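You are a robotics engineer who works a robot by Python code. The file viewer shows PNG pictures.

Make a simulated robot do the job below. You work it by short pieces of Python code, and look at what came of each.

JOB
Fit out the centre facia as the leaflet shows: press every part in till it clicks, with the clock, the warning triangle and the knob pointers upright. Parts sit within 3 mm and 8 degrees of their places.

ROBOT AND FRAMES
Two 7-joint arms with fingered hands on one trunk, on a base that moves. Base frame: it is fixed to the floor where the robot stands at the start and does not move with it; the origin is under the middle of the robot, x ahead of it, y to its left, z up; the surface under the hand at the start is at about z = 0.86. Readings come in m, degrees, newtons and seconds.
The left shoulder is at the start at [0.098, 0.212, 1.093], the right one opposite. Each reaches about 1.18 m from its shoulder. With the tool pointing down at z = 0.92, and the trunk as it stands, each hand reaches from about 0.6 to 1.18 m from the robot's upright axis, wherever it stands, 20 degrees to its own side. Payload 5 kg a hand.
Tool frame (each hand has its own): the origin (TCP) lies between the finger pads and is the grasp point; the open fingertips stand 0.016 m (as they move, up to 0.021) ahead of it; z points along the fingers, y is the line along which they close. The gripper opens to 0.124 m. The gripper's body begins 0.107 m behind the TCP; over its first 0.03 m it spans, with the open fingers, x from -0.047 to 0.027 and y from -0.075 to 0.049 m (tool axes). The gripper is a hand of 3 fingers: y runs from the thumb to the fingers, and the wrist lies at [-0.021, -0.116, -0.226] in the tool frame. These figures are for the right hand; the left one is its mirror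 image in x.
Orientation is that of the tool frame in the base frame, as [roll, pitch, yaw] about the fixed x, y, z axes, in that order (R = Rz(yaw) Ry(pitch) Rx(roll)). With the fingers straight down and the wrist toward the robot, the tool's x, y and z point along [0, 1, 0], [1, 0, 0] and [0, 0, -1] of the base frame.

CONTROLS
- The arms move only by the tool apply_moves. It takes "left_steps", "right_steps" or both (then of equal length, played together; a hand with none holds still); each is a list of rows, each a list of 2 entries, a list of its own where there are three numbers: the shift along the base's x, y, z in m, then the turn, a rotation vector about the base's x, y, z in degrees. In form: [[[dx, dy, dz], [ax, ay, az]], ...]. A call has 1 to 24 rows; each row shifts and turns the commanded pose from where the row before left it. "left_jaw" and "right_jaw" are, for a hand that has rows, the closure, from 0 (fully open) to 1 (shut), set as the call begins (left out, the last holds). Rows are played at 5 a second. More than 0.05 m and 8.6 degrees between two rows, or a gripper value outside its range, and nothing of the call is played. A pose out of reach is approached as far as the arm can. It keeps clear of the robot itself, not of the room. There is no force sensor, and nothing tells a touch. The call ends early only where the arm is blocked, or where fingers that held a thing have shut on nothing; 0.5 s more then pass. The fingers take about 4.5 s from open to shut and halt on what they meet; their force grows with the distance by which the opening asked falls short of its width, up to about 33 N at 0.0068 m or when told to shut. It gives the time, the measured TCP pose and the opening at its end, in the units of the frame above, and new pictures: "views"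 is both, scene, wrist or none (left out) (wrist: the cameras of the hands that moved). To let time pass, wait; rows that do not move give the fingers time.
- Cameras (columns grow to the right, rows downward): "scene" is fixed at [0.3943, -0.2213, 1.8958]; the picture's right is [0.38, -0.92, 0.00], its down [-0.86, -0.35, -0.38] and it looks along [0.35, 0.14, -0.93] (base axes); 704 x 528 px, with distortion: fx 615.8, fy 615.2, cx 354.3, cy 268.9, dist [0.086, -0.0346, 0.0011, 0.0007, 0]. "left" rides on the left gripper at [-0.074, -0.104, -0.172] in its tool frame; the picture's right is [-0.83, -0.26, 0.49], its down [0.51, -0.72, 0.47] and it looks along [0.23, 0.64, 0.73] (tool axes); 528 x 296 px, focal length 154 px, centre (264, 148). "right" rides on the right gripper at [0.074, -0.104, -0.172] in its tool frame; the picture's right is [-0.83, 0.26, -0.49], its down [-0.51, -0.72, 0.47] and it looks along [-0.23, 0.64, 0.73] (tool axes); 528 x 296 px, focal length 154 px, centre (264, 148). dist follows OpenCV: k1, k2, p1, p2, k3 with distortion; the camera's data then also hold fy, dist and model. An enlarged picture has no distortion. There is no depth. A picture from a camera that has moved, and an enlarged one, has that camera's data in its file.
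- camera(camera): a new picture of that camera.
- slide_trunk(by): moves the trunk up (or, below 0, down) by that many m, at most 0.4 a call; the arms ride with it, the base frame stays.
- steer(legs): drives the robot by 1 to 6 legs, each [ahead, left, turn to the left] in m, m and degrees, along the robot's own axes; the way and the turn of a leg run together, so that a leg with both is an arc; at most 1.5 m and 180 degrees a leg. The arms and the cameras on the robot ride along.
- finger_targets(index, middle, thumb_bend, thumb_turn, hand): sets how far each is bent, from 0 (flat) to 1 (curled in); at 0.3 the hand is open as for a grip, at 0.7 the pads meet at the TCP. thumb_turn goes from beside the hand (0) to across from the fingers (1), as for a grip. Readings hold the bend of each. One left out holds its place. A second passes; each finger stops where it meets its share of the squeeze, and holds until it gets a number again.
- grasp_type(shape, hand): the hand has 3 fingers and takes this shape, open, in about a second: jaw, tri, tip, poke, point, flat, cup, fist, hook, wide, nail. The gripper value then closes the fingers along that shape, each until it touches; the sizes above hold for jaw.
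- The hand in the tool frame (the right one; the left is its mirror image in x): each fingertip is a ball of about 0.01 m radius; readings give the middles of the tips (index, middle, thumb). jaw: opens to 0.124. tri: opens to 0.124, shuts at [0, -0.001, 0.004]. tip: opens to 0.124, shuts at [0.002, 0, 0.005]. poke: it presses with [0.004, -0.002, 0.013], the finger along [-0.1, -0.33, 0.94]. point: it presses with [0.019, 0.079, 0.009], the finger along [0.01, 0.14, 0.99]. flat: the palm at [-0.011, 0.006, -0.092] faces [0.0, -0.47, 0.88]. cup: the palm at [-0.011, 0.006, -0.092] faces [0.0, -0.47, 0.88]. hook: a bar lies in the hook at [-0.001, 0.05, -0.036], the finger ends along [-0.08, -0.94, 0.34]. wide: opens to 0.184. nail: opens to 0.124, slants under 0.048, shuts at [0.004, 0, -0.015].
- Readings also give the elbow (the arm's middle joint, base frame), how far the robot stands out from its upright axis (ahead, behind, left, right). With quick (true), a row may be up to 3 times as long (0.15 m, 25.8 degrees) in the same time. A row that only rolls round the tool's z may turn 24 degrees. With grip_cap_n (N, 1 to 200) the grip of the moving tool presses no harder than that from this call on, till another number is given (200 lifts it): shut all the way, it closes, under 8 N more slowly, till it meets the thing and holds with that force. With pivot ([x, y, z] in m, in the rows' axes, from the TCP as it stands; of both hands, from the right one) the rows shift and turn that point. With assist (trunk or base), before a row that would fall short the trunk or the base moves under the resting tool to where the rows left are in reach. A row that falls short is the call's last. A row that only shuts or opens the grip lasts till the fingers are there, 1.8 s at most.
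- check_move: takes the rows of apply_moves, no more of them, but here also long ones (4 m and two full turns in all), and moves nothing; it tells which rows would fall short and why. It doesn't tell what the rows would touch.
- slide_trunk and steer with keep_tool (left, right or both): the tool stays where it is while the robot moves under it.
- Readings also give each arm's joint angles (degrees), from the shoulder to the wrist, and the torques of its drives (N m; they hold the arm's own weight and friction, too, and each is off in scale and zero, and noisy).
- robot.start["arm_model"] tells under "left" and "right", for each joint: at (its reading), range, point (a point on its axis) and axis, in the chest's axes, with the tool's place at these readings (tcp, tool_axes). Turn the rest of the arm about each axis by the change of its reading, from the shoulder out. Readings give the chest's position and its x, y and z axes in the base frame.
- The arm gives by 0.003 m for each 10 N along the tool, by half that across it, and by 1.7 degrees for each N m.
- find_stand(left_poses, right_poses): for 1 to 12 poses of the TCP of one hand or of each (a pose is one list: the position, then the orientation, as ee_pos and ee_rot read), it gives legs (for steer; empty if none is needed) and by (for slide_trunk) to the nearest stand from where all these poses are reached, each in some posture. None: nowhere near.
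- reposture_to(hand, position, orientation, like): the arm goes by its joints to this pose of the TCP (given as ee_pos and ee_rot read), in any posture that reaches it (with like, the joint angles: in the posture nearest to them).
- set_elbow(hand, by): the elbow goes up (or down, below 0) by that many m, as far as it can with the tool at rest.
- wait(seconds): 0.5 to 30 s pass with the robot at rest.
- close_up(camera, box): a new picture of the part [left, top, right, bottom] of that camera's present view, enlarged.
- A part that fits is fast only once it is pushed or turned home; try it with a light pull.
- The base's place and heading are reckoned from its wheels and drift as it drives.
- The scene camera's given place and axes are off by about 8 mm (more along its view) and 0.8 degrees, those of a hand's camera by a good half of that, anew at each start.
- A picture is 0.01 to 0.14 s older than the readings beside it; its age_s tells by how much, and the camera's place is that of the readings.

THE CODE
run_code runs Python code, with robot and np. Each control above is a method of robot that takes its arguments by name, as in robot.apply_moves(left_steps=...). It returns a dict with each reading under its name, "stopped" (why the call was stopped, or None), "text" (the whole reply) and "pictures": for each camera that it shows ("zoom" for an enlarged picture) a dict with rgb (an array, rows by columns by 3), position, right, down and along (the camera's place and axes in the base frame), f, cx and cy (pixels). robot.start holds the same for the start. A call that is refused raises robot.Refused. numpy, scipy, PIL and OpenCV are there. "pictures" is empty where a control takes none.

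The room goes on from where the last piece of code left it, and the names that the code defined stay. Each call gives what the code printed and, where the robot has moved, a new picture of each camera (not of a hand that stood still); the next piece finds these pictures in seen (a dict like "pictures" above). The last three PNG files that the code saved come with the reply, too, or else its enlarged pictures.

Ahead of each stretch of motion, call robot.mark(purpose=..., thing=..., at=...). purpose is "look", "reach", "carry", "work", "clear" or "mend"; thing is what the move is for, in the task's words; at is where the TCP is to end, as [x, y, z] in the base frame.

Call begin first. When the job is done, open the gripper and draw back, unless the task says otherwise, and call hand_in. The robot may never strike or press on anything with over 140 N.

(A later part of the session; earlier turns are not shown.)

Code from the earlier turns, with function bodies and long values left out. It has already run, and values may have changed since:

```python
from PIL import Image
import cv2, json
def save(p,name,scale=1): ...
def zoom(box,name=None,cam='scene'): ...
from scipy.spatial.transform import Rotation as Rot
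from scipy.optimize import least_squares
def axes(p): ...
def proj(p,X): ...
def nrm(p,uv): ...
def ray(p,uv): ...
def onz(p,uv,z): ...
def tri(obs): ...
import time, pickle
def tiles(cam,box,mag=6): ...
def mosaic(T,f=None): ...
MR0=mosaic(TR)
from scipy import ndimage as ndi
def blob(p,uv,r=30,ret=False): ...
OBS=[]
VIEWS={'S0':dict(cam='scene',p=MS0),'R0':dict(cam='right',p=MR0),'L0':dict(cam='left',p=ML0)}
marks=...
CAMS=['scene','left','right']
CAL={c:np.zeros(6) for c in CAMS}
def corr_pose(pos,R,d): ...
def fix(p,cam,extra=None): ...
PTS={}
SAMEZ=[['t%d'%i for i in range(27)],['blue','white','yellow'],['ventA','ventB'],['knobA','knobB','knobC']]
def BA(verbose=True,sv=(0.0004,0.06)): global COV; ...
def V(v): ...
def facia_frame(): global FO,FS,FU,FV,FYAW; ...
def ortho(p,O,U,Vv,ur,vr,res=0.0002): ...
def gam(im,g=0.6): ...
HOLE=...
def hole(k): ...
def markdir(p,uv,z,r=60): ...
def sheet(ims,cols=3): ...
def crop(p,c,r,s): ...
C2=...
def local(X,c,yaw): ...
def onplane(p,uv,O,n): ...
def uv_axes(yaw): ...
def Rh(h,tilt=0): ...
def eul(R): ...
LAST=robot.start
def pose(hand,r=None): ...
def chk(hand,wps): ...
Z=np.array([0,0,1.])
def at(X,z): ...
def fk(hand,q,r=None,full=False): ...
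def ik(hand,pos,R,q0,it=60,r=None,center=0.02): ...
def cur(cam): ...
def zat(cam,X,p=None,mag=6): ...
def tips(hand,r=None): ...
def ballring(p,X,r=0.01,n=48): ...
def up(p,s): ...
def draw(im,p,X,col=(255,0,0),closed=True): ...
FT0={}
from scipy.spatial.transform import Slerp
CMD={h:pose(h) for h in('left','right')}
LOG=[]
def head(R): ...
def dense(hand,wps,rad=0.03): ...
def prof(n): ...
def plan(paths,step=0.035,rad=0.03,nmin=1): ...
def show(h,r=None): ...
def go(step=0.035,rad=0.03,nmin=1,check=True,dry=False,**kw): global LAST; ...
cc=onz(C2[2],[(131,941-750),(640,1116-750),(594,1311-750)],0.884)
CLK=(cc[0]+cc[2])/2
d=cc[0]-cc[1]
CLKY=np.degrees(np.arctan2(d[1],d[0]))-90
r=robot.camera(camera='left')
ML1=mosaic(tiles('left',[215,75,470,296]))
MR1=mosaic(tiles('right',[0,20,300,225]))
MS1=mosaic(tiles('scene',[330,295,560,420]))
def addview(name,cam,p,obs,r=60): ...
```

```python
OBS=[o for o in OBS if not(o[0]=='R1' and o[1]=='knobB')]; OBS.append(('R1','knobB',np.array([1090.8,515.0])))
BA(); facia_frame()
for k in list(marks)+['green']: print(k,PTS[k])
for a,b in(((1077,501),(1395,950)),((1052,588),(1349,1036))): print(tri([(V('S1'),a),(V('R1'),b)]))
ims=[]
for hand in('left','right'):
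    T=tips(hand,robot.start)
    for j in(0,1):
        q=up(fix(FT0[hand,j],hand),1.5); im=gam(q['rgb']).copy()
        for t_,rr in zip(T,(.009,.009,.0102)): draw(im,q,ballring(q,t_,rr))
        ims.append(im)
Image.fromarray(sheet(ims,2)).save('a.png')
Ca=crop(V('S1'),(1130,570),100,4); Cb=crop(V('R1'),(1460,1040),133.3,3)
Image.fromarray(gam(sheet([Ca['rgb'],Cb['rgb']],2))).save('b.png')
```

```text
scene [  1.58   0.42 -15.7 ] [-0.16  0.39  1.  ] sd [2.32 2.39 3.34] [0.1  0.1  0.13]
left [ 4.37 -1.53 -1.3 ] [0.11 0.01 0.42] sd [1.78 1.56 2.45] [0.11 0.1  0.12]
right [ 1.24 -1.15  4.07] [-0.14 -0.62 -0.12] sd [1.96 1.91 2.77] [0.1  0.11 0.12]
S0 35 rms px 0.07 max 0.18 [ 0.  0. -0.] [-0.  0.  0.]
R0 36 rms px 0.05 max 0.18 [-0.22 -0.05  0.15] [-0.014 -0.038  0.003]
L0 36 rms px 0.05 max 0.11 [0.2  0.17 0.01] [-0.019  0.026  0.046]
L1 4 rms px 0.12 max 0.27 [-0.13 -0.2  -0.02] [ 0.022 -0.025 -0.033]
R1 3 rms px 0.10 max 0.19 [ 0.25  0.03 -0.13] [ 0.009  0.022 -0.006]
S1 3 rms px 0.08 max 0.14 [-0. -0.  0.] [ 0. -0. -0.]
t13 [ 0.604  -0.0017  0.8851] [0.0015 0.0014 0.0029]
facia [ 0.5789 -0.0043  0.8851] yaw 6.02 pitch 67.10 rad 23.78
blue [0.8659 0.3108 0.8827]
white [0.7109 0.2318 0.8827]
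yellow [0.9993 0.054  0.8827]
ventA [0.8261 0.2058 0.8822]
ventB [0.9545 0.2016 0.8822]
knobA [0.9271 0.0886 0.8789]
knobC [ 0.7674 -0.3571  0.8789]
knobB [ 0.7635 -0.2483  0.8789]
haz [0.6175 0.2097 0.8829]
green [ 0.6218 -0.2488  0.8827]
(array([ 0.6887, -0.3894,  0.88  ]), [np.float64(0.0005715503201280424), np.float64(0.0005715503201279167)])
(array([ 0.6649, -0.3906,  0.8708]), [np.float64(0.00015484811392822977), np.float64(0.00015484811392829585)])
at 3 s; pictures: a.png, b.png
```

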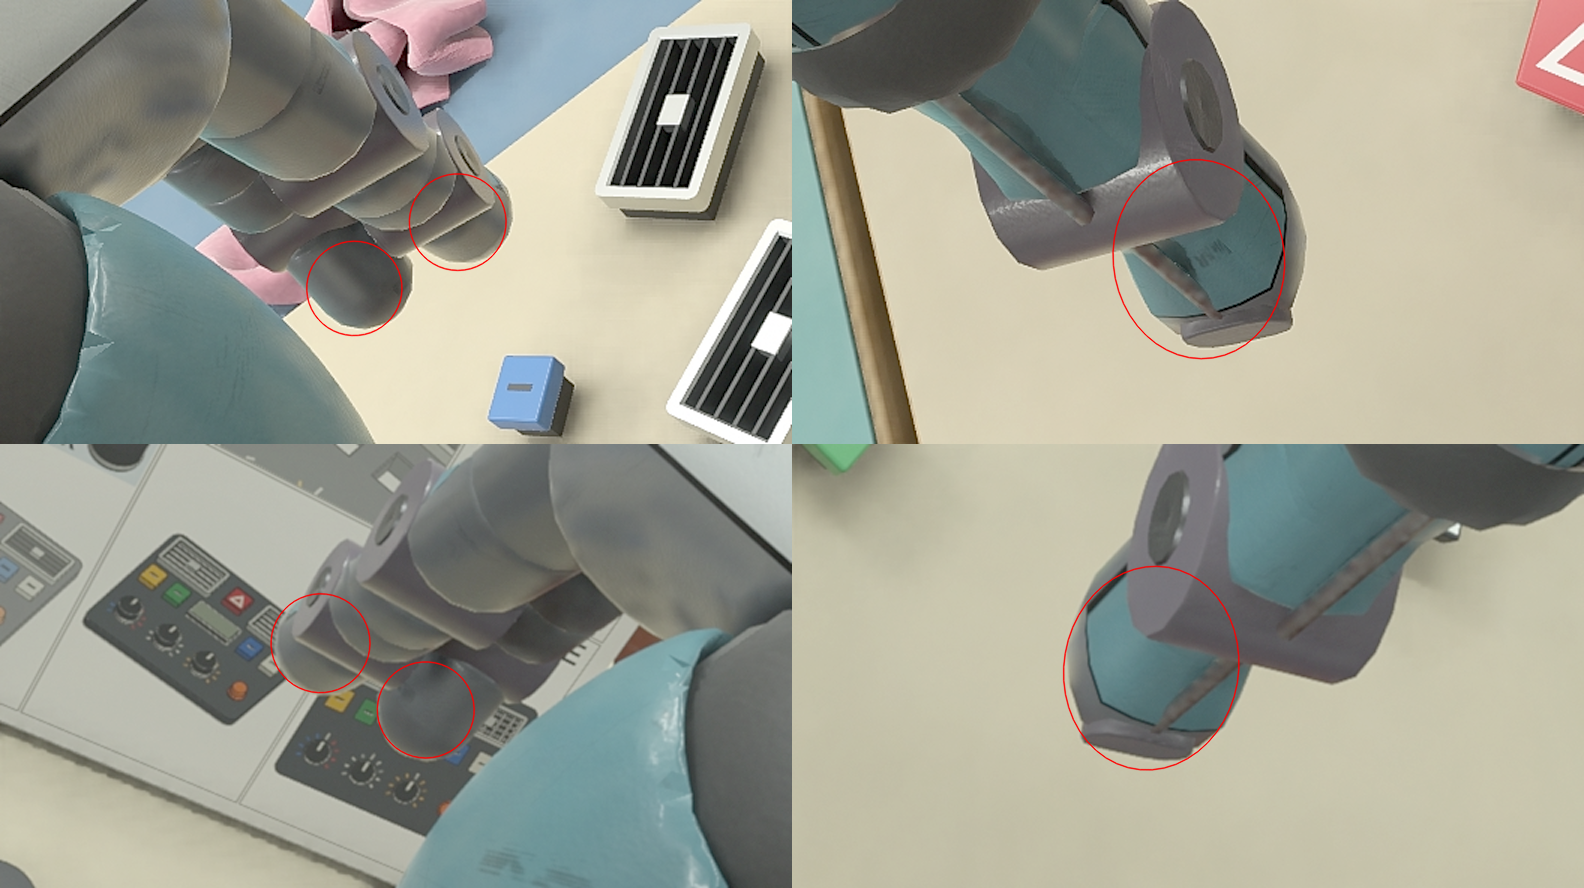

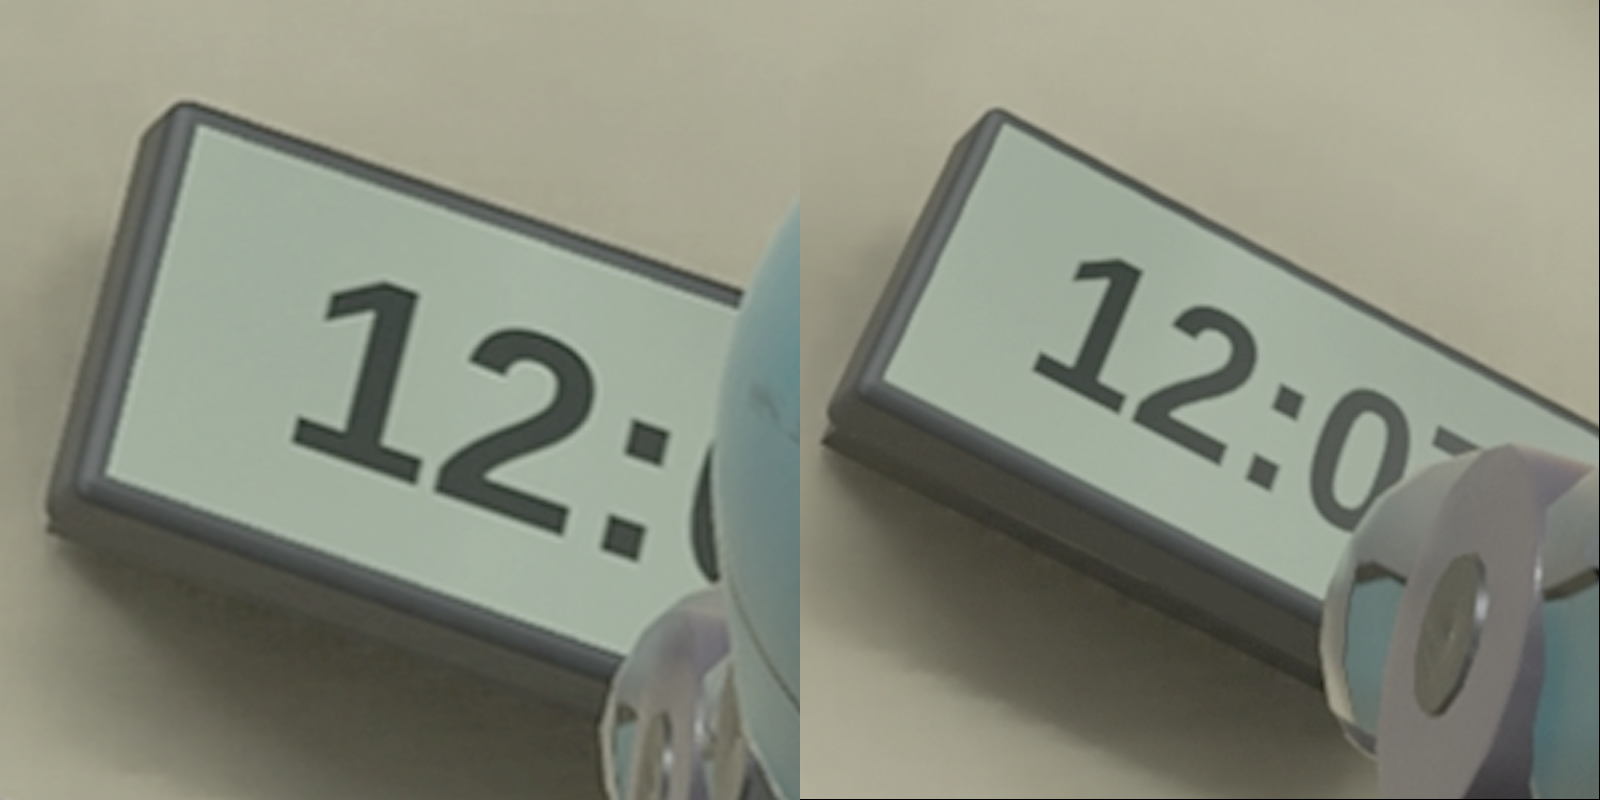

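```python
def orth(R):
    U,_,Vt=np.linalg.svd(R); return U@Vt
RCl=orth(np.array([[-0.8305,0.5066,0.232],[-0.2603,-0.721,0.6422],[0.4925,0.473,0.7306]]))
TC={'left':(np.array([-0.0738,-0.1044,-0.1722]),RCl),'right':(np.array([0.0738,-0.1044,-0.1722]),np.diag([-1,1,1])@RCl@np.diag([-1,1,1]))}
def tool_of(p,hand):
    t,Rc=TC[hand]; R=axes(p)@Rc.T; return np.array(p['position'])-R@t,R
FOBS=[]
def addtip(hand,p,uv,tip,s=0.0006): FOBS.append((hand,nrm(p,uv)[0],np.array(tip),s))
nomR=np.array([[0.0089,0.0709,0.0042],[-0.0157,0.0717,0.005],[0,-0.0723,0.0016]]); nomL=nomR*[-1,1,1]
for hand,nom,uvs in(('left',nomL,[(463,215),(362,280),(428,257)]),('right',nomR,[(324,200),(427,268),(362,224)])):
    for j in range(3): addtip(hand,up(FT0[hand,j//2],1.5),uvs[j],nom[j],0.0005 if j<2 else 0.0008)
for j,uv in enumerate([(261,477),(188,520)]): addtip('left',ML1,uv,LAST['left_fingertips'][j],0.0008)
for j,uv in enumerate([(1603,839),(1677,882)]): addtip('right',MR1,uv,LAST['right_fingertips'][j],0.0008)
EXTRA=[]
def BA(verbose=True,sv=(0.0004,0.06)):
    global COV
    vs=list(VIEWS); names=sorted({o[1] for o in OBS})
    for n in names:
        if n not in PTS:
            ob=[(fix(VIEWS[v]['p'],VIEWS[v]['cam']),uv) for v,k,uv in OBS if k==n]
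            PTS[n]=tri(ob)[0] if len(ob)>1 else onz(ob[0][0],ob[0][1],0.88)[0]
    ni={n:i for i,n in enumerate(names)}
    x0=np.r_[np.concatenate([CAL[c] for c in CAMS]),np.concatenate([VIEWS[v].get('d',np.zeros(6)) for v in vs]),np.concatenate([PTS[n] for n in names])]
    D=[]
    for v in vs:
        o=[(ni[k],uv) for vv,k,uv in OBS if vv==v]; p=VIEWS[v]['p']
        D.append((np.array([a for a,b in o]),nrm(p,[b for a,b in o]),np.array(p['position']),axes(p),p['f'],CAMS.index(VIEWS[v]['cam'])))
    def fres(C):
        o=[]
        for hand,n,tip,s in FOBS:
            pos,R=corr_pose(*TC[hand],C[CAMS.index(hand)]); c=(tip-pos)@R; o.append((c[:2]-n*c[2])/s)
        return np.array(o)
    def res(x,split=False):
        C=x[:18].reshape(3,6); V=x[18:18+6*len(vs)].reshape(-1,6); X=x[18+6*len(vs):].reshape(-1,3); out=[]
        for j,(idx,n,pos,R,f,ci) in enumerate(D):
            pos,R=corr_pose(*corr_pose(pos,R,C[ci]),V[j]); c=(X[idx]-pos)@R
            out.append(((c[:,:2]/c[:,2:]-n)*f/0.4).ravel())
        if split: return out
        out.append(C[0]/np.r_[.006,.006,.012,[np.radians(.6)]*3])
        for i in(1,2): out.append(C[i]/np.r_[.003,.003,.005,[np.radians(.35)]*3])
        for j,d in enumerate(D): out.append(V[j]/(np.r_[[sv[0]]*3,[np.radians(sv[1])]*3]*(0.03 if d[5]==0 else 1)))
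        for g in SAMEZ:
            z=X[[ni[k] for k in g if k in ni],2]; out.append((z-z.mean())/0.00005)
        out.append(fres(C).ravel())
        return np.concatenate(out)
    s=least_squares(res,x0,x_scale=1e-3,loss='soft_l1',f_scale=3); x=s.x
    COV=np.linalg.pinv(s.jac.T@s.jac); sd=np.sqrt(np.diag(COV))
    for i,c in enumerate(CAMS):
        CAL[c]=x[6*i:6*i+6]
        if verbose: print(c,(CAL[c][:3]*1e3).round(2),np.degrees(CAL[c][3:]).round(2),'sd',(sd[6*i:6*i+3]*1e3).round(2),np.degrees(sd[6*i+3:6*i+6]).round(2))
    rr=res(x,True)
    for j,v in enumerate(vs):
        VIEWS[v]['d']=x[18+6*j:24+6*j]
        if verbose: print(v,len(rr[j])//2,'rms px %.2f max %.2f'%(0.4*np.sqrt((rr[j]**2).mean()),0.4*np.abs(rr[j]).max()),(VIEWS[v]['d'][:3]*1e3).round(2),np.degrees(VIEWS[v]['d'][3:]).round(3))
    for n in names: PTS[n]=x[18+6*len(vs)+3*ni[n]:][:3]
    if verbose: print('t13',PTS['t13'],sd[18+6*len(vs)+3*ni['t13']:][:3],'finger res',fres(x[:18].reshape(3,6)).round(1).tolist())
for k,a,b in(('c_dot1',(649,441),(489,402)),('c_dot2',(622,538),(463,473))):
    for v,C_,uv in(('S1',Ca,a),('R1',Cb,b)):
        q=V(v); u0=nrm(C_,uv)[0]*q['f']+[q['cx'],q['cy']]; OBS.append((v,k,blob(q,u0,14)))
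BA(); facia_frame()
for k in list(marks)+['green','c_dot1','c_dot2']: print(k,PTS[k])
print(tool_of(ML1,'left')[0],CMD['left'][0],tool_of(MR1,'right')[0],CMD['right'][0])
```

```text
scene [  1.06   0.03 -16.76] [-0.19  0.36  1.01] sd [1.56 1.43 0.93] [0.08 0.08 0.06]
left [ 3.05 -0.68 -1.35] [0.11 0.01 0.43] sd [0.44 0.42 0.7 ] [0.08 0.08 0.07]
right [ 0.89 -1.03  3.28] [-0.16 -0.63 -0.11] sd [0.46 0.42 0.82] [0.08 0.08 0.07]
S0 35 rms px 0.07 max 0.19 [ 0.  0. -0.] [-0.  0.  0.]
R0 36 rms px 0.05 max 0.22 [-0.35 -0.16  0.11] [-0.004 -0.046  0.006]
L0 36 rms px 0.05 max 0.17 [ 0.47  0.23 -0.33] [-0.027  0.05   0.045]
L1 4 rms px 0.11 max 0.21 [ 0.02 -0.44  0.16] [ 0.052 -0.015 -0.037]
R1 5 rms px 0.05 max 0.13 [ 0.15 -0.01 -0.14] [ 0.014  0.01  -0.008]
S1 5 rms px 0.05 max 0.13 [-0. -0.  0.] [ 0. -0. -0.]
t13 [ 0.6032 -0.0007  0.885 ] [0.0005 0.0004 0.0009] finger res [[0.5, 0.2], [-0.4, 0.7], [-1.3, -1.5], [-0.4, 0.2], [0.8, -0.3], [0.4, -0.7], [-0.7, 0.4], [-0.4, 0.4], [0.3, 0.8], [-0.4, 0.9]]
facia [ 0.5782 -0.0034  0.885 ] yaw 6.01 pitch 67.19 rad 23.81
blue [0.8653 0.3119 0.8827]
white [0.7102 0.2329 0.8827]
yellow [0.9988 0.0549 0.8827]
ventA [0.8256 0.2069 0.8822]
ventB [0.954  0.2026 0.8822]
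knobA [0.9266 0.0895 0.8789]
knobC [ 0.7667 -0.3565  0.8789]
knobB [ 0.7628 -0.2476  0.8789]
haz [0.6168 0.2109 0.8829]
green [ 0.621  -0.2481  0.8827]
c_dot1 [ 0.6773 -0.4238  0.8822]
c_dot2 [ 0.6703 -0.424   0.8821]
[0.8256 0.209  0.9355] [0.825  0.2093 0.935 ] [ 0.6765 -0.423   0.9483] [ 0.6764 -0.4216  0.95  ]
at 3 s; pictures: none, as the robot has not moved
```

```python
ZERO=[[0,0,0],[0,0,0]]
def grip(hand,c,n=1,**kw):
    global LAST
    r=robot.apply_moves(**{hand+'_steps':[ZERO]*n,hand+'_jaw':c},**kw); LAST=r
    LOG.append((dict(CMD),{k:v for k,v in r.items() if k!='pictures'})); show(hand); return r
def settled(hand):
    p=cur(hand); t,R=tool_of(p,hand); c,C=CMD[hand]
    print(hand,'settled',t,'err mm',((t-c)*1e3).round(1),'deg',np.degrees(Rot.from_matrix(R@C.T).as_rotvec()).round(2)); return p,t,R
G=at(PTS['ventA'],0.8825)
robot.mark(purpose='reach',thing='air vent',at=G.tolist())
go(left=[(G,Rh(36.2))],step=0.018)
grip('left',1,grip_cap_n=15)
```

```text
left t 4.2 pos [0.8253 0.2064 0.8811] head 36.3 err mm [-0.3 -0.5 -1.4] deg [ 0.2 -0.1  0.1] open 0.0703 stopped None
   tips [[-8.1, 45.6, 5.3], [15.1, 45.3, 4.5], [0.0, -46.7, 2.5]] bend [0.47, 0.47, 0.48, 1.0]
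   q [116.4, 43.1, -75.9, 104.0, -132.7, 100.8, -90.7] tau [33.48, 2.05, 11.44, 2.37, -0.75, -0.18, 0.11]
left t 6.0 pos [0.8252 0.2064 0.8814] head 36.4 err mm [-0.4 -0.5 -1.1] deg [ 0.2 -0.1  0.2] open 0.0458 stopped None
   tips [[-8.3, 31.3, 5.2], [16.2, 31.6, 4.6], [-0.8, -34.5, 3.1]] bend [0.56, 0.56, 0.55, 1.0]
   q [116.4, 43.1, -75.9, 104.0, -132.6, 100.9, -90.7] tau [34.57, 1.57, 11.91, 2.64, -0.74, -0.08, 0.13]
at 6 s; pictures: scene, left
```

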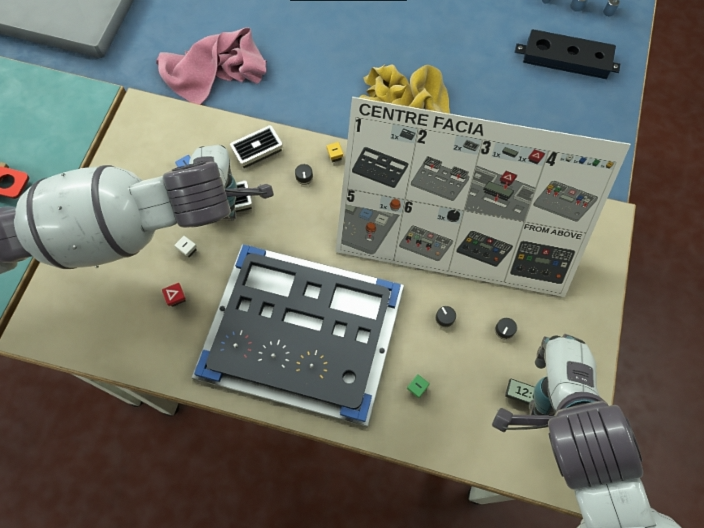

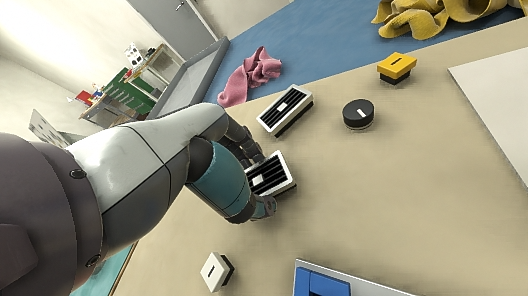

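```python
p,t,R=settled('left')
def around(cam,X,hw=0.06,p=None):
    p=p or cur(cam); q=fix(p,cam)
    B=proj(q,np.array(X)+np.array([[a,b,c] for a in(-hw,hw) for b in(-hw,hw) for c in(-0.02,0.005)]))
    return mosaic(tiles(cam,[B[:,0].min(),B[:,1].min(),B[:,0].max(),B[:,1].max()]))
M=around('left',t,0.05,p); q=up(fix(M,'left'),2)
def boxlines(a,b,z0,z1):
    c=np.array([[-a,-b],[a,-b],[a,b],[-a,b],[-a,-b]])/2
    return [np.c_[c,[z0]*5],np.c_[c,[z1]*5]]+[np.array([[*k,z0],[*k,z1]]) for k in c[:4]]
def circ(d,z): 
    t=np.linspace(0,2*np.pi,49); return np.c_[d/2*np.cos(t),d/2*np.sin(t),np.full(49,z)]
WIRE={'vent':boxlines(90,52,0,-12)+boxlines(80,42,0,0)[:1]+boxlines(84,46,-12,-24)[1:],
'sw':boxlines(26,30,0,-10)+boxlines(12,3,0,0)[:1]+boxlines(20,24,-10,-24)[1:]}
def Rp(yaw):
    U,W=uv_axes(yaw); return np.c_[U,W,Z]
def wire(im,q,kind,X,R,col=(255,0,0)):
    for L in WIRE[kind]: draw(im,q,X+L@R.T/1e3,col,False)
im=gam(q['rgb']).copy(); wire(im,q,'vent',PTS['ventA']+Z*.0005,Rp(36.2))
for t_,rr in zip(tips('left'),(.009,.009,.0102)): draw(im,q,ballring(q,t_,rr),(0,255,0))
Image.fromarray(im).save('a.png')
save(zat('scene',t),'b.png')
```

```text
left settled [0.8252 0.2076 0.881 ] err mm [-0.3  0.7 -1.5] deg [ 0.06 -0.08  0.17]
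at 6 s; pictures: a.png, b.png
```

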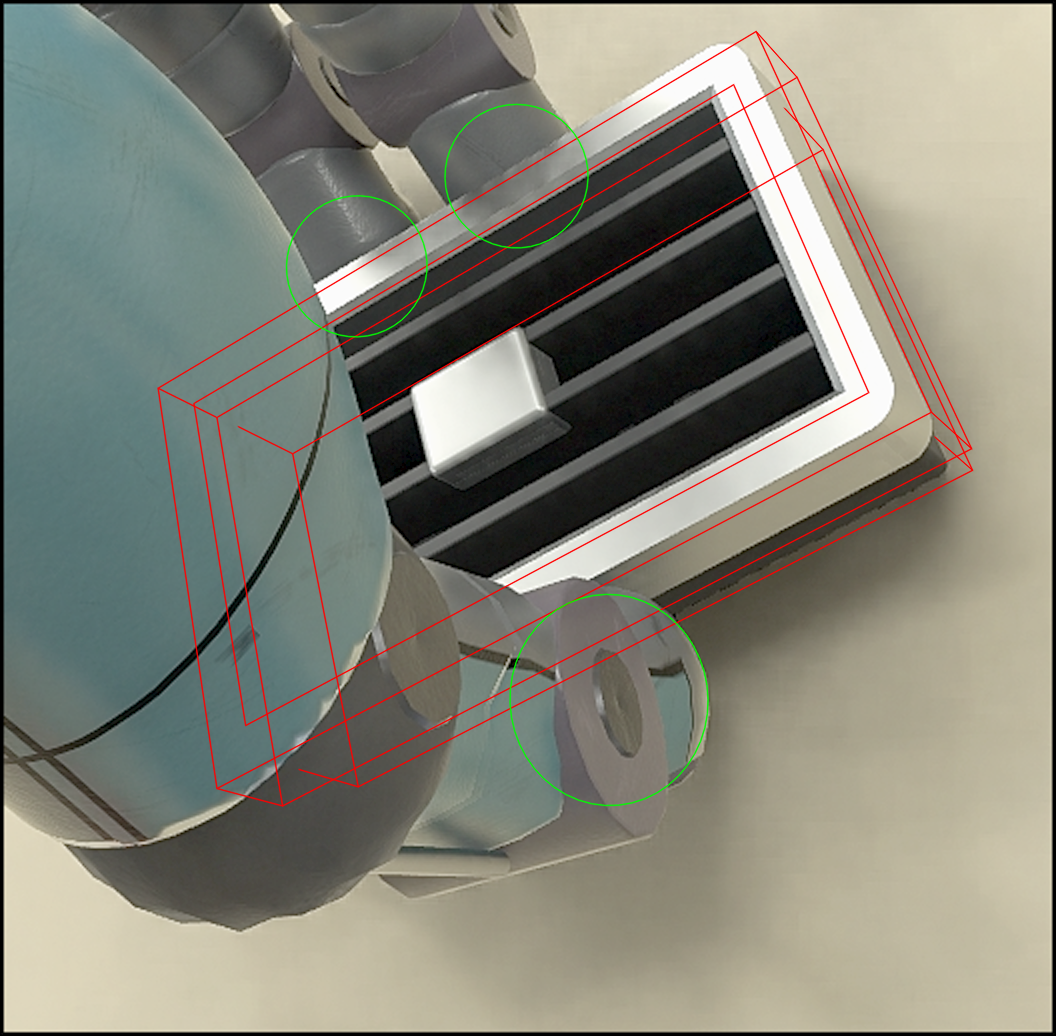

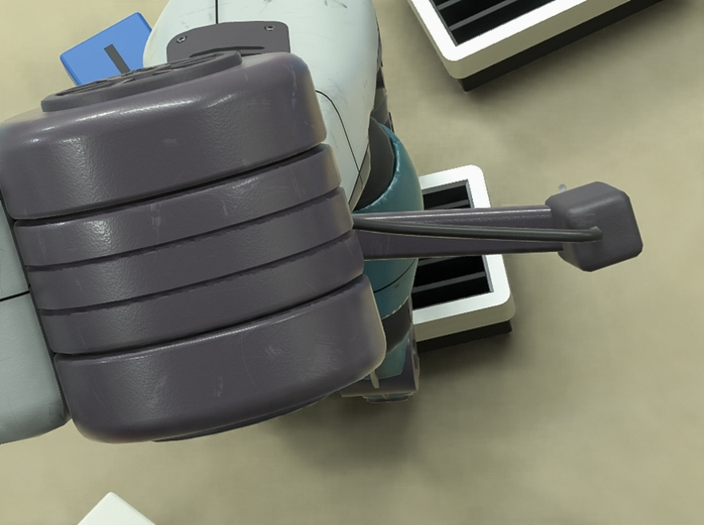

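```python
def seg(a,b,n,sp=1.0,trim=1.0):
    a=np.array(a,float);b=np.array(b,float);L=np.linalg.norm(b-a); 
    if L<2*trim+0.3: return []
    t=np.linspace(trim/L,1-trim/L,max(2,int(L/sp))); d=(b-a)/L
    return [(a+(b-a)*k,d) for k in t]
def rbox_sil(a,b,z0,z1,r,cam,trim=1.0,vert=True):
    h=np.array([a/2-r,b/2-r,abs(z0-z1)/2-r]); c=np.array([0,0,(z0+z1)/2]); out=[]; e=cam-c
    for ax in range(3 if vert else 2):
        i,j=[k for k in range(3) if k!=ax]
        for si in(-1,1):
            for sj in(-1,1):
                if (si*e[i]>h[i]+r)!=(sj*e[j]>h[j]+r):
                    p=np.zeros(3);p[i]=si*h[i];p[j]=sj*h[j];q=p.copy();p[ax]=-h[ax];q[ax]=h[ax]; o=np.zeros(3);o[i]=si;o[j]=sj
                    for X,d in seg(p+c,q+c,0,1.0,trim):
                        n=np.cross(d,X-cam);n/=np.linalg.norm(n);n*=np.sign(n@o); out.append((X+r*n,d))
    return out
def rect(a,b,z,trim=0.6,off=(0,0)):
    c=[(-a/2,-b/2),(a/2,-b/2),(a/2,b/2),(-a/2,b/2)]; return poly([(x+off[0],y+off[1]) for x,y in c],z,trim)
def poly(c,z,trim=0.6): return sum([seg((*c[i],z),(*c[(i+1)%len(c)],z),0,1.0,trim) for i in range(len(c))],[])
def hitbox(X,cam,lo,hi):
    d=cam-X
    with np.errstate(divide='ignore',invalid='ignore'):
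        t0=(np.array(lo)-X)/d;t1=(np.array(hi)-X)/d
    tn=np.minimum(t0,t1).max();tf=np.maximum(t0,t1).min(); return tf>max(tn,0)
def capstem(cam,a,b,h,r,sa,sb,H,trim=1.0,vert=True):
    E=rbox_sil(a,b,0,-h,r,cam,trim,vert)
    return E+[e for e in rbox_sil(sa,sb,-h,-H,0,cam,1.5) if not hitbox(e[0],cam,(-a/2-.5,-b/2-.5,-h-.5),(a/2+.5,b/2+.5,0))]
MODEL={'vent':lambda cam: capstem(cam,90,52,12,0,84,46,24,4.5,False)+rect(80,42,0,1.5),
 'sw':lambda cam: capstem(cam,26,30,10,1.5,20,24,24)+rect(12,3,0.1)}
def sample(img,xy): return np.stack([ndi.map_coordinates(img[...,c],[xy[...,1],xy[...,0]],order=1,mode='nearest') for c in range(3)],-1)
def prep(q):
    if '_g' not in q: q['_g']=cv2.GaussianBlur((255*(q['rgb']/255.)**0.8).astype(np.float32),(0,0),0.8)
    return q['_g']
def findedge(q,Xw,Dw,rng,thr=3.0):
    u=proj(q,Xw); t=proj(q,Xw+Dw*1e-3)-u; t/=np.linalg.norm(t,axis=1)[:,None]; n=np.c_[-t[:,1],t[:,0]]
    s=np.arange(-rng-1,rng+1.01,0.5); img=prep(q)
    pr=sum(sample(img,u[:,None]+n[:,None]*s[None,:,None]+k*t[:,None]) for k in(-1.5,0,1.5))/3
    g=np.linalg.norm(pr[:,2:]-pr[:,:-2],axis=2)/np.sqrt(3); ss=s[1:-1]
    pk=np.zeros_like(g,bool); pk[:,1:-1]=(g[:,1:-1]>=g[:,:-2])&(g[:,1:-1]>g[:,2:])&(g[:,1:-1]>thr)
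    sc=np.where(pk,np.sqrt(g)*np.exp(-0.5*(ss/(0.7*rng))**2),0); k=sc.argmax(1); ok=sc.max(1)>0; k=np.clip(k,1,len(ss)-2); i=np.arange(len(u))
    a,b,c=g[i,k-1],g[i,k],g[i,k+1]; off=ss[k]+0.25*(a-c)/np.minimum(a-2*b+c,-1e-6)
    H,W=img.shape[:2]; ok&=(u[:,0]>rng+4)&(u[:,0]<W-rng-4)&(u[:,1]>rng+4)&(u[:,1]<H-rng-4)
    if 'mask' in q: ok&=q['mask'][np.clip(u[:,1].astype(int),0,H-1),np.clip(u[:,0].astype(int),0,W-1)]==0
    return u+n*np.where(ok,off,0)[:,None],n,ok
def fit(model,views,X,R,rngs=(12,8,5,3,2,2),flat=False,prior=(0.01,10),verbose=True):
    model=MODEL.get(model,model) if isinstance(model,str) else model; X=np.array(X,float); X00,R00=X.copy(),R.copy()
    for rng in rngs:
        D=[]
        for q in views:
            E=model((q['position']-X)@R*1e3); P=np.array([e[0] for e in E])/1e3; T=np.array([e[1] for e in E])
            m,n,ok=findedge(q,X+P@R.T,T@R.T,rng); D.append((q,P[ok],m[ok],n[ok]))
        def res(x):
            Q=Rot.from_rotvec(x[3:]).as_matrix()@R
            o=[((proj(q,X+x[:3]+P@Q.T)-m)*n).sum(1) for q,P,m,n in D if len(P)]
            o.append((X+x[:3]-X00)/np.array(prior[0])*0.3); o.append(np.degrees(Rot.from_matrix(Q@R00.T).as_rotvec())/prior[1]*0.3)
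            o.append(Q[:2,2]*(1e4 if flat else 0)); return np.concatenate(o)
        s=least_squares(res,np.zeros(6),x_scale=[1e-3]*3+[1e-2]*3,loss='cauchy',f_scale=max(0.4,rng/5))
        X=X+s.x[:3]; R=Rot.from_rotvec(s.x[3:]).as_matrix()@R
    rr=s.fun[:-8]; inl=np.abs(rr)<0.8; fit.D=D; fit.inl=inl; fit.score=inl.sum()
    if verbose: print('fit',X,'yaw %.2f'%head(R),'tilt',np.degrees(R[:2,2]).round(2),'inl %d/%d rms %.2f'%(inl.sum(),len(rr),np.sqrt((rr[inl]**2).mean())))
    return X,R
def overlay(model,q,X,R,size=500,pad=25):
    model=MODEL.get(model,model) if isinstance(model,str) else model
    P=X+np.array([e[0] for e in model((q['position']-X)@R*1e3)])@R.T/1e3; u=proj(q,P); c=(u.min(0)+u.max(0))/2; r=(u.max(0)-u.min(0)).max()/2+pad
    k=crop(q,c,r,size/2/r); im=gam(k['rgb']).copy()
    for a in proj(k,P): cv2.circle(im,tuple(np.round(a*16).astype(int).tolist()),14,(255,0,255),-1,cv2.LINE_AA,4)
    return im
VV={v:V(v) for v in VIEWS}
ims=[];PART={}
for k,kind,yaw,vs in(('ventB','vent',50.8,['S0','R0','L0','L1']),('white','sw',73.5,['S0','R0','L0','L1']),('yellow','sw',40.3,['S0','L0','L1'])):
    X,R=fit(kind,[VV[v] for v in vs],PTS[k]+Z*(.0005 if kind=='vent' else 0),Rp(yaw),(3,2,2),flat=True); PART[k]=(X,R)
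    ims+=[overlay(kind,VV[v],X,R) for v in('S0','L0','L1')]
    X2,R2=fit(kind,[VV['L1']],X,R,(3,2,2)); print('mono diff',(X2-X)*1e3)
Image.fromarray(sheet(ims,3)).save('a.png')
```

```text
fit [0.9541 0.2025 0.8827] yaw 50.61 tilt [0. 0.] inl 1994/2425 rms 0.33
fit [0.9535 0.2021 0.8834] yaw 50.64 tilt [0.16 0.14] inl 468/619 rms 0.29
mono diff [-0.6424 -0.3712  0.6898]
fit [0.7103 0.2329 0.8825] yaw 73.29 tilt [0. 0.] inl 552/661 rms 0.38
fit [0.7114 0.2312 0.885 ] yaw 73.58 tilt [ 1.2  -0.42] inl 155/190 rms 0.31
mono diff [ 1.163  -1.697   2.4417]
fit [0.9987 0.0549 0.8825] yaw 40.18 tilt [0. 0.] inl 440/561 rms 0.35
fit [0.996  0.0557 0.8852] yaw 40.04 tilt [-1.31  1.48] inl 149/195 rms 0.30
mono diff [-2.7835  0.7319  2.7051]
at 6 s; pictures: a.png
```

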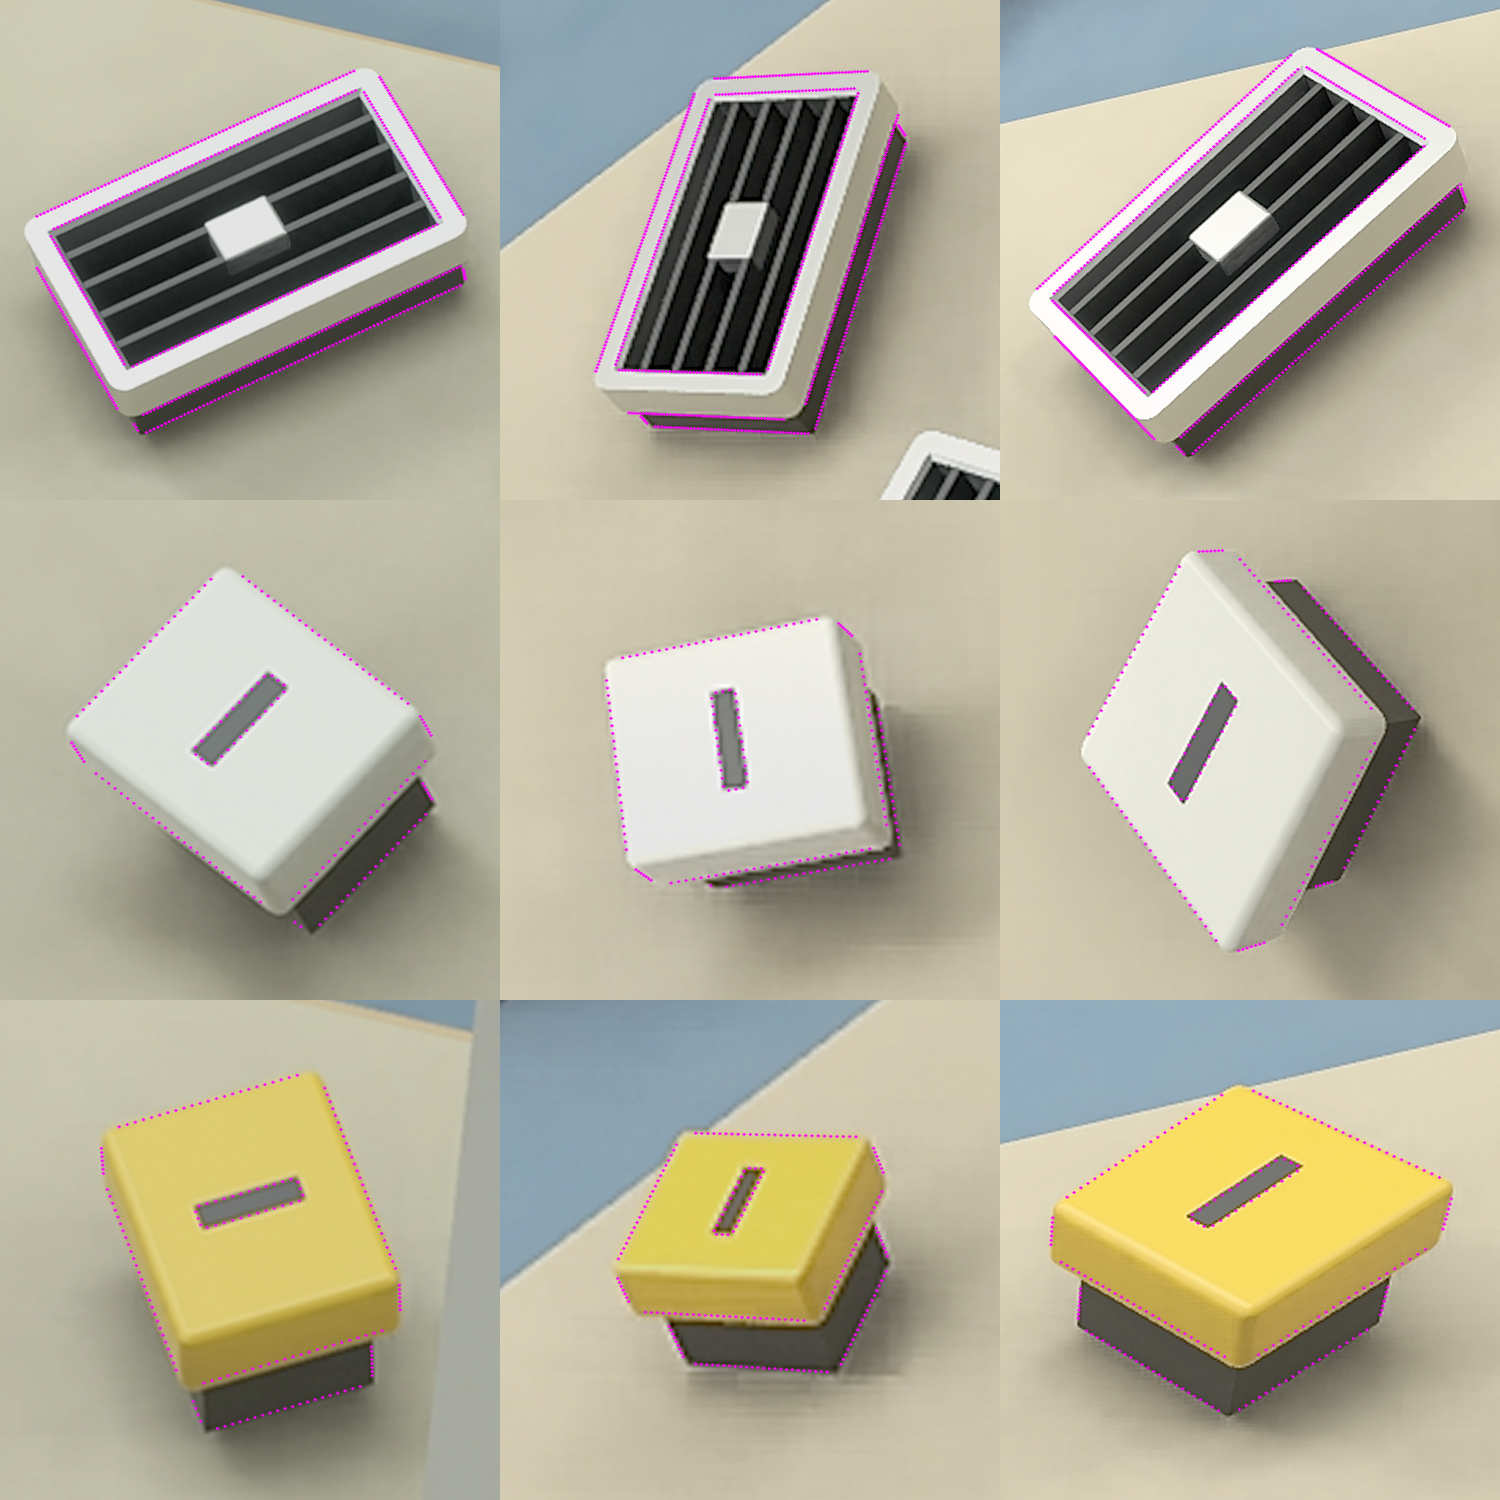

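```python
import inspect
_ls=least_squares
def BA(verbose=True,sv=(0.0005,0.06)):
    global COV
    vs=list(VIEWS); names=sorted({o[1] for o in OBS})
    for n in names:
        if n not in PTS:
            ob=[(fix(VIEWS[v]['p'],VIEWS[v]['cam']),uv) for v,k,uv in OBS if k==n]
            PTS[n]=tri(ob)[0] if len(ob)>1 else onz(ob[0][0],ob[0][1],0.88)[0]
    ni={n:i for i,n in enumerate(names)}
    x0=np.r_[np.concatenate([CAL[c] for c in CAMS]),np.concatenate([VIEWS[v].get('d',np.zeros(6)) for v in vs]),np.concatenate([PTS[n] for n in names])]
    D=[]
    for v in vs:
        o=[(ni[k],uv) for vv,k,uv in OBS if vv==v]; p=VIEWS[v]['p']
        D.append((np.array([a for a,b in o]),nrm(p,[b for a,b in o]),np.array(p['position']),axes(p),p['f'],CAMS.index(VIEWS[v]['cam'])))
    def fres(C):
        o=[]
        for hand,n,tip,s in FOBS:
            pos,R=corr_pose(*TC[hand],C[CAMS.index(hand)]); c=(tip-pos)@R; o.append((c[:2]-n*c[2])/s)
        return np.array(o)
    def res(x,split=False):
        C=x[:18].reshape(3,6); V=x[18:18+6*len(vs)].reshape(-1,6); X=x[18+6*len(vs):].reshape(-1,3); out=[]
        for j,(idx,n,pos,R,f,ci) in enumerate(D):
            pos,R=corr_pose(*corr_pose(pos,R,C[ci]),V[j]); c=(X[idx]-pos)@R
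            out.append(((c[:,:2]/c[:,2:]-n)*f/0.4).ravel())
        if split: return out
        out.append(C[0]/np.r_[.006,.006,.012,[np.radians(.6)]*3])
        for i in(1,2): out.append(C[i]/np.r_[.003,.003,.005,[np.radians(.35)]*3])
        for j,d in enumerate(D): out.append(V[j]/(np.r_[[sv[0]]*3,[np.radians(sv[1])]*3]*(0.03 if d[5]==0 else 1)))
        for g in SAMEZ:
            z=X[[ni[k] for k in g if k in ni],2]; out.append((z-z.mean())/0.00005)
        out.append(fres(C).ravel()); out.append([(np.linalg.norm(X[ni['t4']]-X[ni['t22']])-0.134)/0.00006])
        return np.concatenate(out)
    s=least_squares(res,x0,x_scale=1e-3,loss='soft_l1',f_scale=3); x=s.x
    COV=np.linalg.pinv(s.jac.T@s.jac); sd=np.sqrt(np.diag(COV))
    for i,c in enumerate(CAMS):
        CAL[c]=x[6*i:6*i+6]
        if verbose: print(c,(CAL[c][:3]*1e3).round(2),np.degrees(CAL[c][3:]).round(2),'sd',(sd[6*i:6*i+3]*1e3).round(2),np.degrees(sd[6*i+3:6*i+6]).round(2))
    rr=res(x,True)
    for j,v in enumerate(vs):
        VIEWS[v]['d']=x[18+6*j:24+6*j]
        if verbose: print(v,len(rr[j])//2,'rms px %.2f max %.2f'%(0.4*np.sqrt((rr[j]**2).mean()),0.4*np.abs(rr[j]).max()),(VIEWS[v]['d'][:3]*1e3).round(2),np.degrees(VIEWS[v]['d'][3:]).round(3))
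    for n in names: PTS[n]=x[18+6*len(vs)+3*ni[n]:][:3]
    if verbose: print('t13',PTS['t13'],sd[18+6*len(vs)+3*ni['t13']:][:3],'finger res',fres(x[:18].reshape(3,6)).round(1).tolist())
BA(); facia_frame()
def hole(k):
    u,v=HOLE[k]; return FO+FU*u*1e-3+FV*v*1e-3-np.array([0,0,0.0004])
def prep(q):
    if '_g' not in q or q['_g'].shape!=q['rgb'].shape: q['_g']=cv2.GaussianBlur(((q['rgb']/255.)**2.2).astype(np.float32),(0,0),0.8)
    return q['_g']
def findedge(q,Xw,Dw,rng,thr=2.5):
    u=proj(q,Xw); t=proj(q,Xw+Dw*1e-3)-u; t/=np.linalg.norm(t,axis=1)[:,None]; n=np.c_[-t[:,1],t[:,0]]
    s=np.arange(-rng-1,rng+1.01,0.5); img=prep(q)
    pr=sum(sample(img,u[:,None]+n[:,None]*s[None,:,None]+k*t[:,None]) for k in(-1.5,0,1.5))/3
    g=np.linalg.norm(pr[:,2:]-pr[:,:-2],axis=2); ss=s[1:-1]
    pp=255*np.clip(pr,1e-6,None)**(1/2.2); gp=np.linalg.norm(pp[:,2:]-pp[:,:-2],axis=2)/np.sqrt(3)
    pk=np.zeros_like(g,bool); pk[:,1:-1]=(g[:,1:-1]>=g[:,:-2])&(g[:,1:-1]>g[:,2:])&(gp[:,1:-1]>thr)
    sc=np.where(pk,np.sqrt(gp)*np.exp(-0.5*(ss/(0.7*rng))**2),0); k=sc.argmax(1); ok=sc.max(1)>0; k=np.clip(k,1,len(ss)-2); i=np.arange(len(u))
    a,b,c=g[i,k-1],g[i,k],g[i,k+1]; off=ss[k]+0.25*(a-c)/np.minimum(a-2*b+c,-1e-9)
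    H,W=img.shape[:2]; ok&=(u[:,0]>rng+4)&(u[:,0]<W-rng-4)&(u[:,1]>rng+4)&(u[:,1]<H-rng-4)&((Xw-q['position'])@q['along']>0.02)
    if 'mask' in q: ok&=q['mask'][np.clip(u[:,1].astype(int),0,H-1),np.clip(u[:,0].astype(int),0,W-1)]==0
    return u+n*np.where(ok,off,0)[:,None],n,ok
VV={v:V(v) for v in VIEWS}
def tune(mk,p0,items,steps,it=2):
    p=np.array(p0,float); items=[list(i) for i in items]
    for _ in range(it):
        D=[]
        for itx in items:
            vs,X,R=itx; X,R=fit(mk(p),vs,X,R,(3,2),flat=True,verbose=False); itx[1:]=[X,R]
        def cost(p,dz=0):
            c=0;N=0
            for vs,X,R in items:
                for q in vs:
                    E=mk(p)((q['position']-X)@R*1e3); P=X+np.array([e[0] for e in E])@R.T/1e3; T=np.array([e[1] for e in E])@R.T
                    m,n,ok=findedge(q,P,T,2); r=((proj(q,P)-m)*n).sum(1); r[~ok]=2; c+=np.log1p((r/0.3)**2).sum();N+=len(r)
            return c/N
        for j,s in enumerate(steps):
            if s:
                cand=[p+np.eye(len(p))[j]*s*k for k in(-2,-1,0,1,2)]; cs=[cost(c) for c in cand]; p=cand[int(np.argmin(cs))]
        print(p,min(cs))
    return p
mksw=lambda p:(lambda cam: capstem(cam,p[0],p[1],p[2],p[3],p[4],p[5],p[6])+rect(p[8],p[9],p[7]))
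t0=time.time()
psw=tune(mksw,[26,30,10,1.1,20,24,24,0.3,12,3],[([VV[v] for v in('S0','R0','L0','L1')],*PART['white']),([VV[v] for v in('S0','L0','L1')],*PART['yellow']),([VV[v] for v in('S1','R0','R1')],PTS['green'],Rp(-18.2))],[.05,.05,.1,.1,.05,.05,.1,.1,.05,.05],3)
MODEL['sw']=mksw(psw); print(time.time()-t0)
for k,kind,yaw,vs in(('ventB','vent',50.8,['S0','R0','L0','L1']),('white','sw',73.5,['S0','R0','L0','L1']),('yellow','sw',40.3,['S0','L0','L1']),('green','sw',-18.2,['S1','R0','R1']),('blue','sw',-34.2,['S0','L0','R0'])):
    X,R=fit(kind,[VV[v] for v in vs],PTS[k]+Z*(.0005 if kind=='vent' else 0),Rp(yaw),(3,2,2),flat=True); PART[k]=(X,R)
    X2,R2=fit(kind,[VV[vs[-1]]],X,R,(3,2,2)); print('   mono diff',(X2-X)*1e3)
```

```text
scene [  0.1    0.45 -15.82] [-0.17  0.41  1.01] sd [1.54 1.45 0.86] [0.08 0.08 0.07]
left [ 3.1  -0.68 -1.59] [0.11 0.01 0.43] sd [0.44 0.42 0.71] [0.08 0.08 0.07]
right [ 0.71 -1.12  2.98] [-0.16 -0.61 -0.11] sd [0.45 0.42 0.83] [0.08 0.08 0.07]
S0 35 rms px 0.07 max 0.17 [ 0.  0. -0.] [-0.  0.  0.]
R0 36 rms px 0.06 max 0.19 [-0.55 -0.22  0.21] [-0.007 -0.041  0.004]
L0 36 rms px 0.05 max 0.17 [ 0.8   0.15 -0.21] [-0.011  0.047  0.042]
L1 4 rms px 0.11 max 0.22 [ 0.   -0.41 -0.07] [ 0.032 -0.013 -0.035]
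R1 5 rms px 0.05 max 0.13 [ 0.06 -0.18 -0.28] [ 0.025 -0.004 -0.005]
S1 5 rms px 0.06 max 0.13 [-0. -0.  0.] [ 0. -0. -0.]
t13 [ 0.6031 -0.0008  0.8857] [0.0005 0.0005 0.0007] finger res [[0.5, 0.2], [-0.3, 0.7], [-1.3, -1.7], [-0.3, 0.3], [0.9, -0.1], [0.6, -0.9], [-0.7, 0.4], [-0.4, 0.4], [0.4, 0.8], [-0.3, 1.0]]
facia [ 0.5781 -0.0035  0.8857] yaw 6.00 pitch 67.06 rad 23.76
[26.05 30.1  10.2   1.   20.   24.1  24.    0.5  12.1   3.1 ] 0.7610068417967212
[26.05 30.1  10.3   1.   19.95 24.15 24.    0.6  12.2   3.2 ] 0.6536962780022693
[26.05 30.05 10.3   1.   19.95 24.15 24.    0.6  12.2   3.2 ] 0.6424766897363716
13.693273782730103
fit [0.9535 0.2021 0.8833] yaw 50.60 tilt [-0. -0.] inl 1964/2468 rms 0.31
fit [0.9531 0.2018 0.8838] yaw 50.69 tilt [0.17 0.01] inl 477/620 rms 0.26
   mono diff [-0.4189 -0.2673  0.469 ]
fit [0.7101 0.2325 0.8827] yaw 73.46 tilt [ 0. -0.] inl 684/717 rms 0.23
fit [0.71   0.2326 0.8826] yaw 73.39 tilt [ 0.12 -0.17] inl 188/197 rms 0.17
   mono diff [-0.0161  0.1021 -0.1547]
fit [0.9983 0.0547 0.8827] yaw 40.09 tilt [-0.  0.] inl 568/594 rms 0.24
fit [0.9981 0.0548 0.8829] yaw 40.22 tilt [-0.25  0.11] inl 187/205 rms 0.17
   mono diff [-0.228  0.072  0.243]
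fit [ 0.6208 -0.2478  0.8828] yaw -18.39 tilt [-0. -0.] inl 420/479 rms 0.27
fit [ 0.6209 -0.2478  0.8827] yaw -18.51 tilt [-0.09 -0.06] inl 168/179 rms 0.25
   mono diff [ 0.0325  0.0502 -0.1524]
fit [0.8649 0.3113 0.8828] yaw -33.88 tilt [-0.  0.] inl 556/589 rms 0.27
fit [0.866  0.3128 0.8815] yaw -33.74 tilt [-0.73 -0.98] inl 173/197 rms 0.15
   mono diff [ 1.1137  1.4792 -1.3923]
at 6 s; pictures: none, as the robot has not moved
```

```python
mkv=lambda p:(lambda cam: capstem(cam,p[0],p[1],p[2],0,p[3],p[4],p[5],4.5,False)+rect(p[6],p[7],0,1.5))
X,R=fit('vent',[VV[v] for v in('S0','R0','L0')],PTS['ventA']+Z*.0005,Rp(36.2),(3,2,2),flat=True); PART['ventA']=(X,R)
pv=tune(mkv,[90,52,12,84,46,24,80,42],[([VV[v] for v in('S0','R0','L0','L1')],*PART['ventB']),([VV[v] for v in('S0','R0','L0','L1')],*PART['ventA'])],[.05,.05,.1,.05,.05,.1,.05,.05],3); MODEL['vent']=mkv(pv)
HS={'ventL':(87,49),'ventR':(87,49),'haz':(29,29),'yellow':(23,27),'green':(23,27),'clock':(71,27),'blue':(23,27),'white':(23,27)}
DONE={}
def cir(d,z,c=(0,0),n=None):
    n=n or int(np.pi*d); t=np.linspace(0,2*np.pi,n,endpoint=False)
    return [(np.array([c[0]+d/2*np.cos(a),c[1]+d/2*np.sin(a),z]),np.array([-np.sin(a),np.cos(a),0])) for a in t]
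def mkf(p):
    base=[]
    for u in(-67,0,67):
        for a in range(-120,121,30):
            d=np.array([np.sin(np.radians(a)),np.cos(np.radians(a))]); n=np.array([d[1],-d[0]])*p[0]/2; r1=p[3] if a==0 else p[2]; c=np.array([u,0])
            base+=poly([c+d*p[1]-n,c+d*p[1]+n,c+d*r1+n,c+d*r1-n],p[4])
    base+=rect(270,220,0,16,(28,62))[::2]
    def f(cam):
        E=list(base)
        for k,(a,b) in HS.items():
            if k in DONE: continue
            c=np.r_[HOLE[k],0]
            for z,w in((0,0),(-p[6],p[5])):
                for X,d in rect(a-2*w+p[7],b-2*w+p[7],z,2,HOLE[k]):
                    o=np.cross(d,Z); o*=np.sign(o@(X-c)); s=((cam-X)@o)/(cam[2]-X[2])  # >0: near side
                    if s<0.15 or (z==0)==(s>p[5]/p[6]): E.append((X,d))
        return E
    return f
pf=[2.2,21,26.6,29.6,0.4,1.0,1.6,0]
FR=lambda: np.c_[FU,FV,Z]
pf=tune(mkf,pf,[([VV[v] for v in('S0','R0','L0','R1')],hole('k2'),FR())],[.05,.05,.05,.05,.1,.05,.1,.05],2); MODEL['facia']=mkf(pf)
Xf,Rf=fit('facia',[VV[v] for v in('S0','R0','L0','R1')],hole('k2'),FR(),(3,2,2)); print(hole('k2'))
def handmask(q,hand,t,R,r=None):
    r=r or LAST; T=np.array(r[hand+'_fingertips'][2]); m=np.zeros(q['rgb'].shape[:2],np.uint8)
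    ch=[(T,.0115),(T+[0,-.012,-.024],.0165),(np.array([0,-.052,-.065]),.02),(np.array([0,-.04,-.1]),.027)]
    for (a,ra),(b,rb) in zip(ch[:-1],ch[1:]):
        pts=np.r_[proj(q,ballring(q,t+R@a,ra)),proj(q,ballring(q,t+R@b,rb))]
        cv2.fillConvexPoly(m,cv2.convexHull(pts.astype(np.int32)),1)
    q['mask']=m; return q
t,R=tool_of(M,'left'); q=handmask(fix(M,'left'),'left',t,R)
X,Q=fit('vent',[q],PART['ventA'][0]+[0,.002,0],PART['ventA'][1]); print((X-PART['ventA'][0])*1e3, 'in tool',R.T@(X-t)*1e3)
im=overlay('vent',q,X,Q,900); q2=dict(q); q2['rgb']=(q['rgb']*(1-0.5*q['mask'][...,None])).astype(np.uint8)
Image.fromarray(overlay('vent',q2,X,Q,900)).save('a.png')
```

```text
fit [0.8251 0.2062 0.8835] yaw 36.44 tilt [-0. -0.] inl 1508/1860 rms 0.29
[89.95 51.9  11.8  83.9  46.1  24.2  80.1  42.1 ] 0.9014090758773938
[90.  51.8 11.6 83.8 46.2 24.3 80.2 42.2] 0.6671121838788326
[90.05 51.75 11.5  83.75 46.2  24.4  80.3  42.2 ] 0.6109058066789302
[ 2.1  20.9  26.5  29.5   0.2   1.1   1.4   0.05] 1.2204169703160475
[ 2.   20.95 26.55 29.5   0.2   1.15  1.4   0.1 ] 1.162414439529568
fit [ 0.5781 -0.0035  0.8855] yaw 6.01 tilt [-0.01 -0.02] inl 8320/8992 rms 0.25
[ 0.5781 -0.0035  0.8853]
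fit [0.825  0.2092 0.8834] yaw 36.41 tilt [ 0.07 -0.13] inl 323/325 rms 0.20
[-0.0848  2.9401 -0.0742] in tool [ 1.4283  0.7147 -2.4473]
at 6 s; pictures: a.png
```

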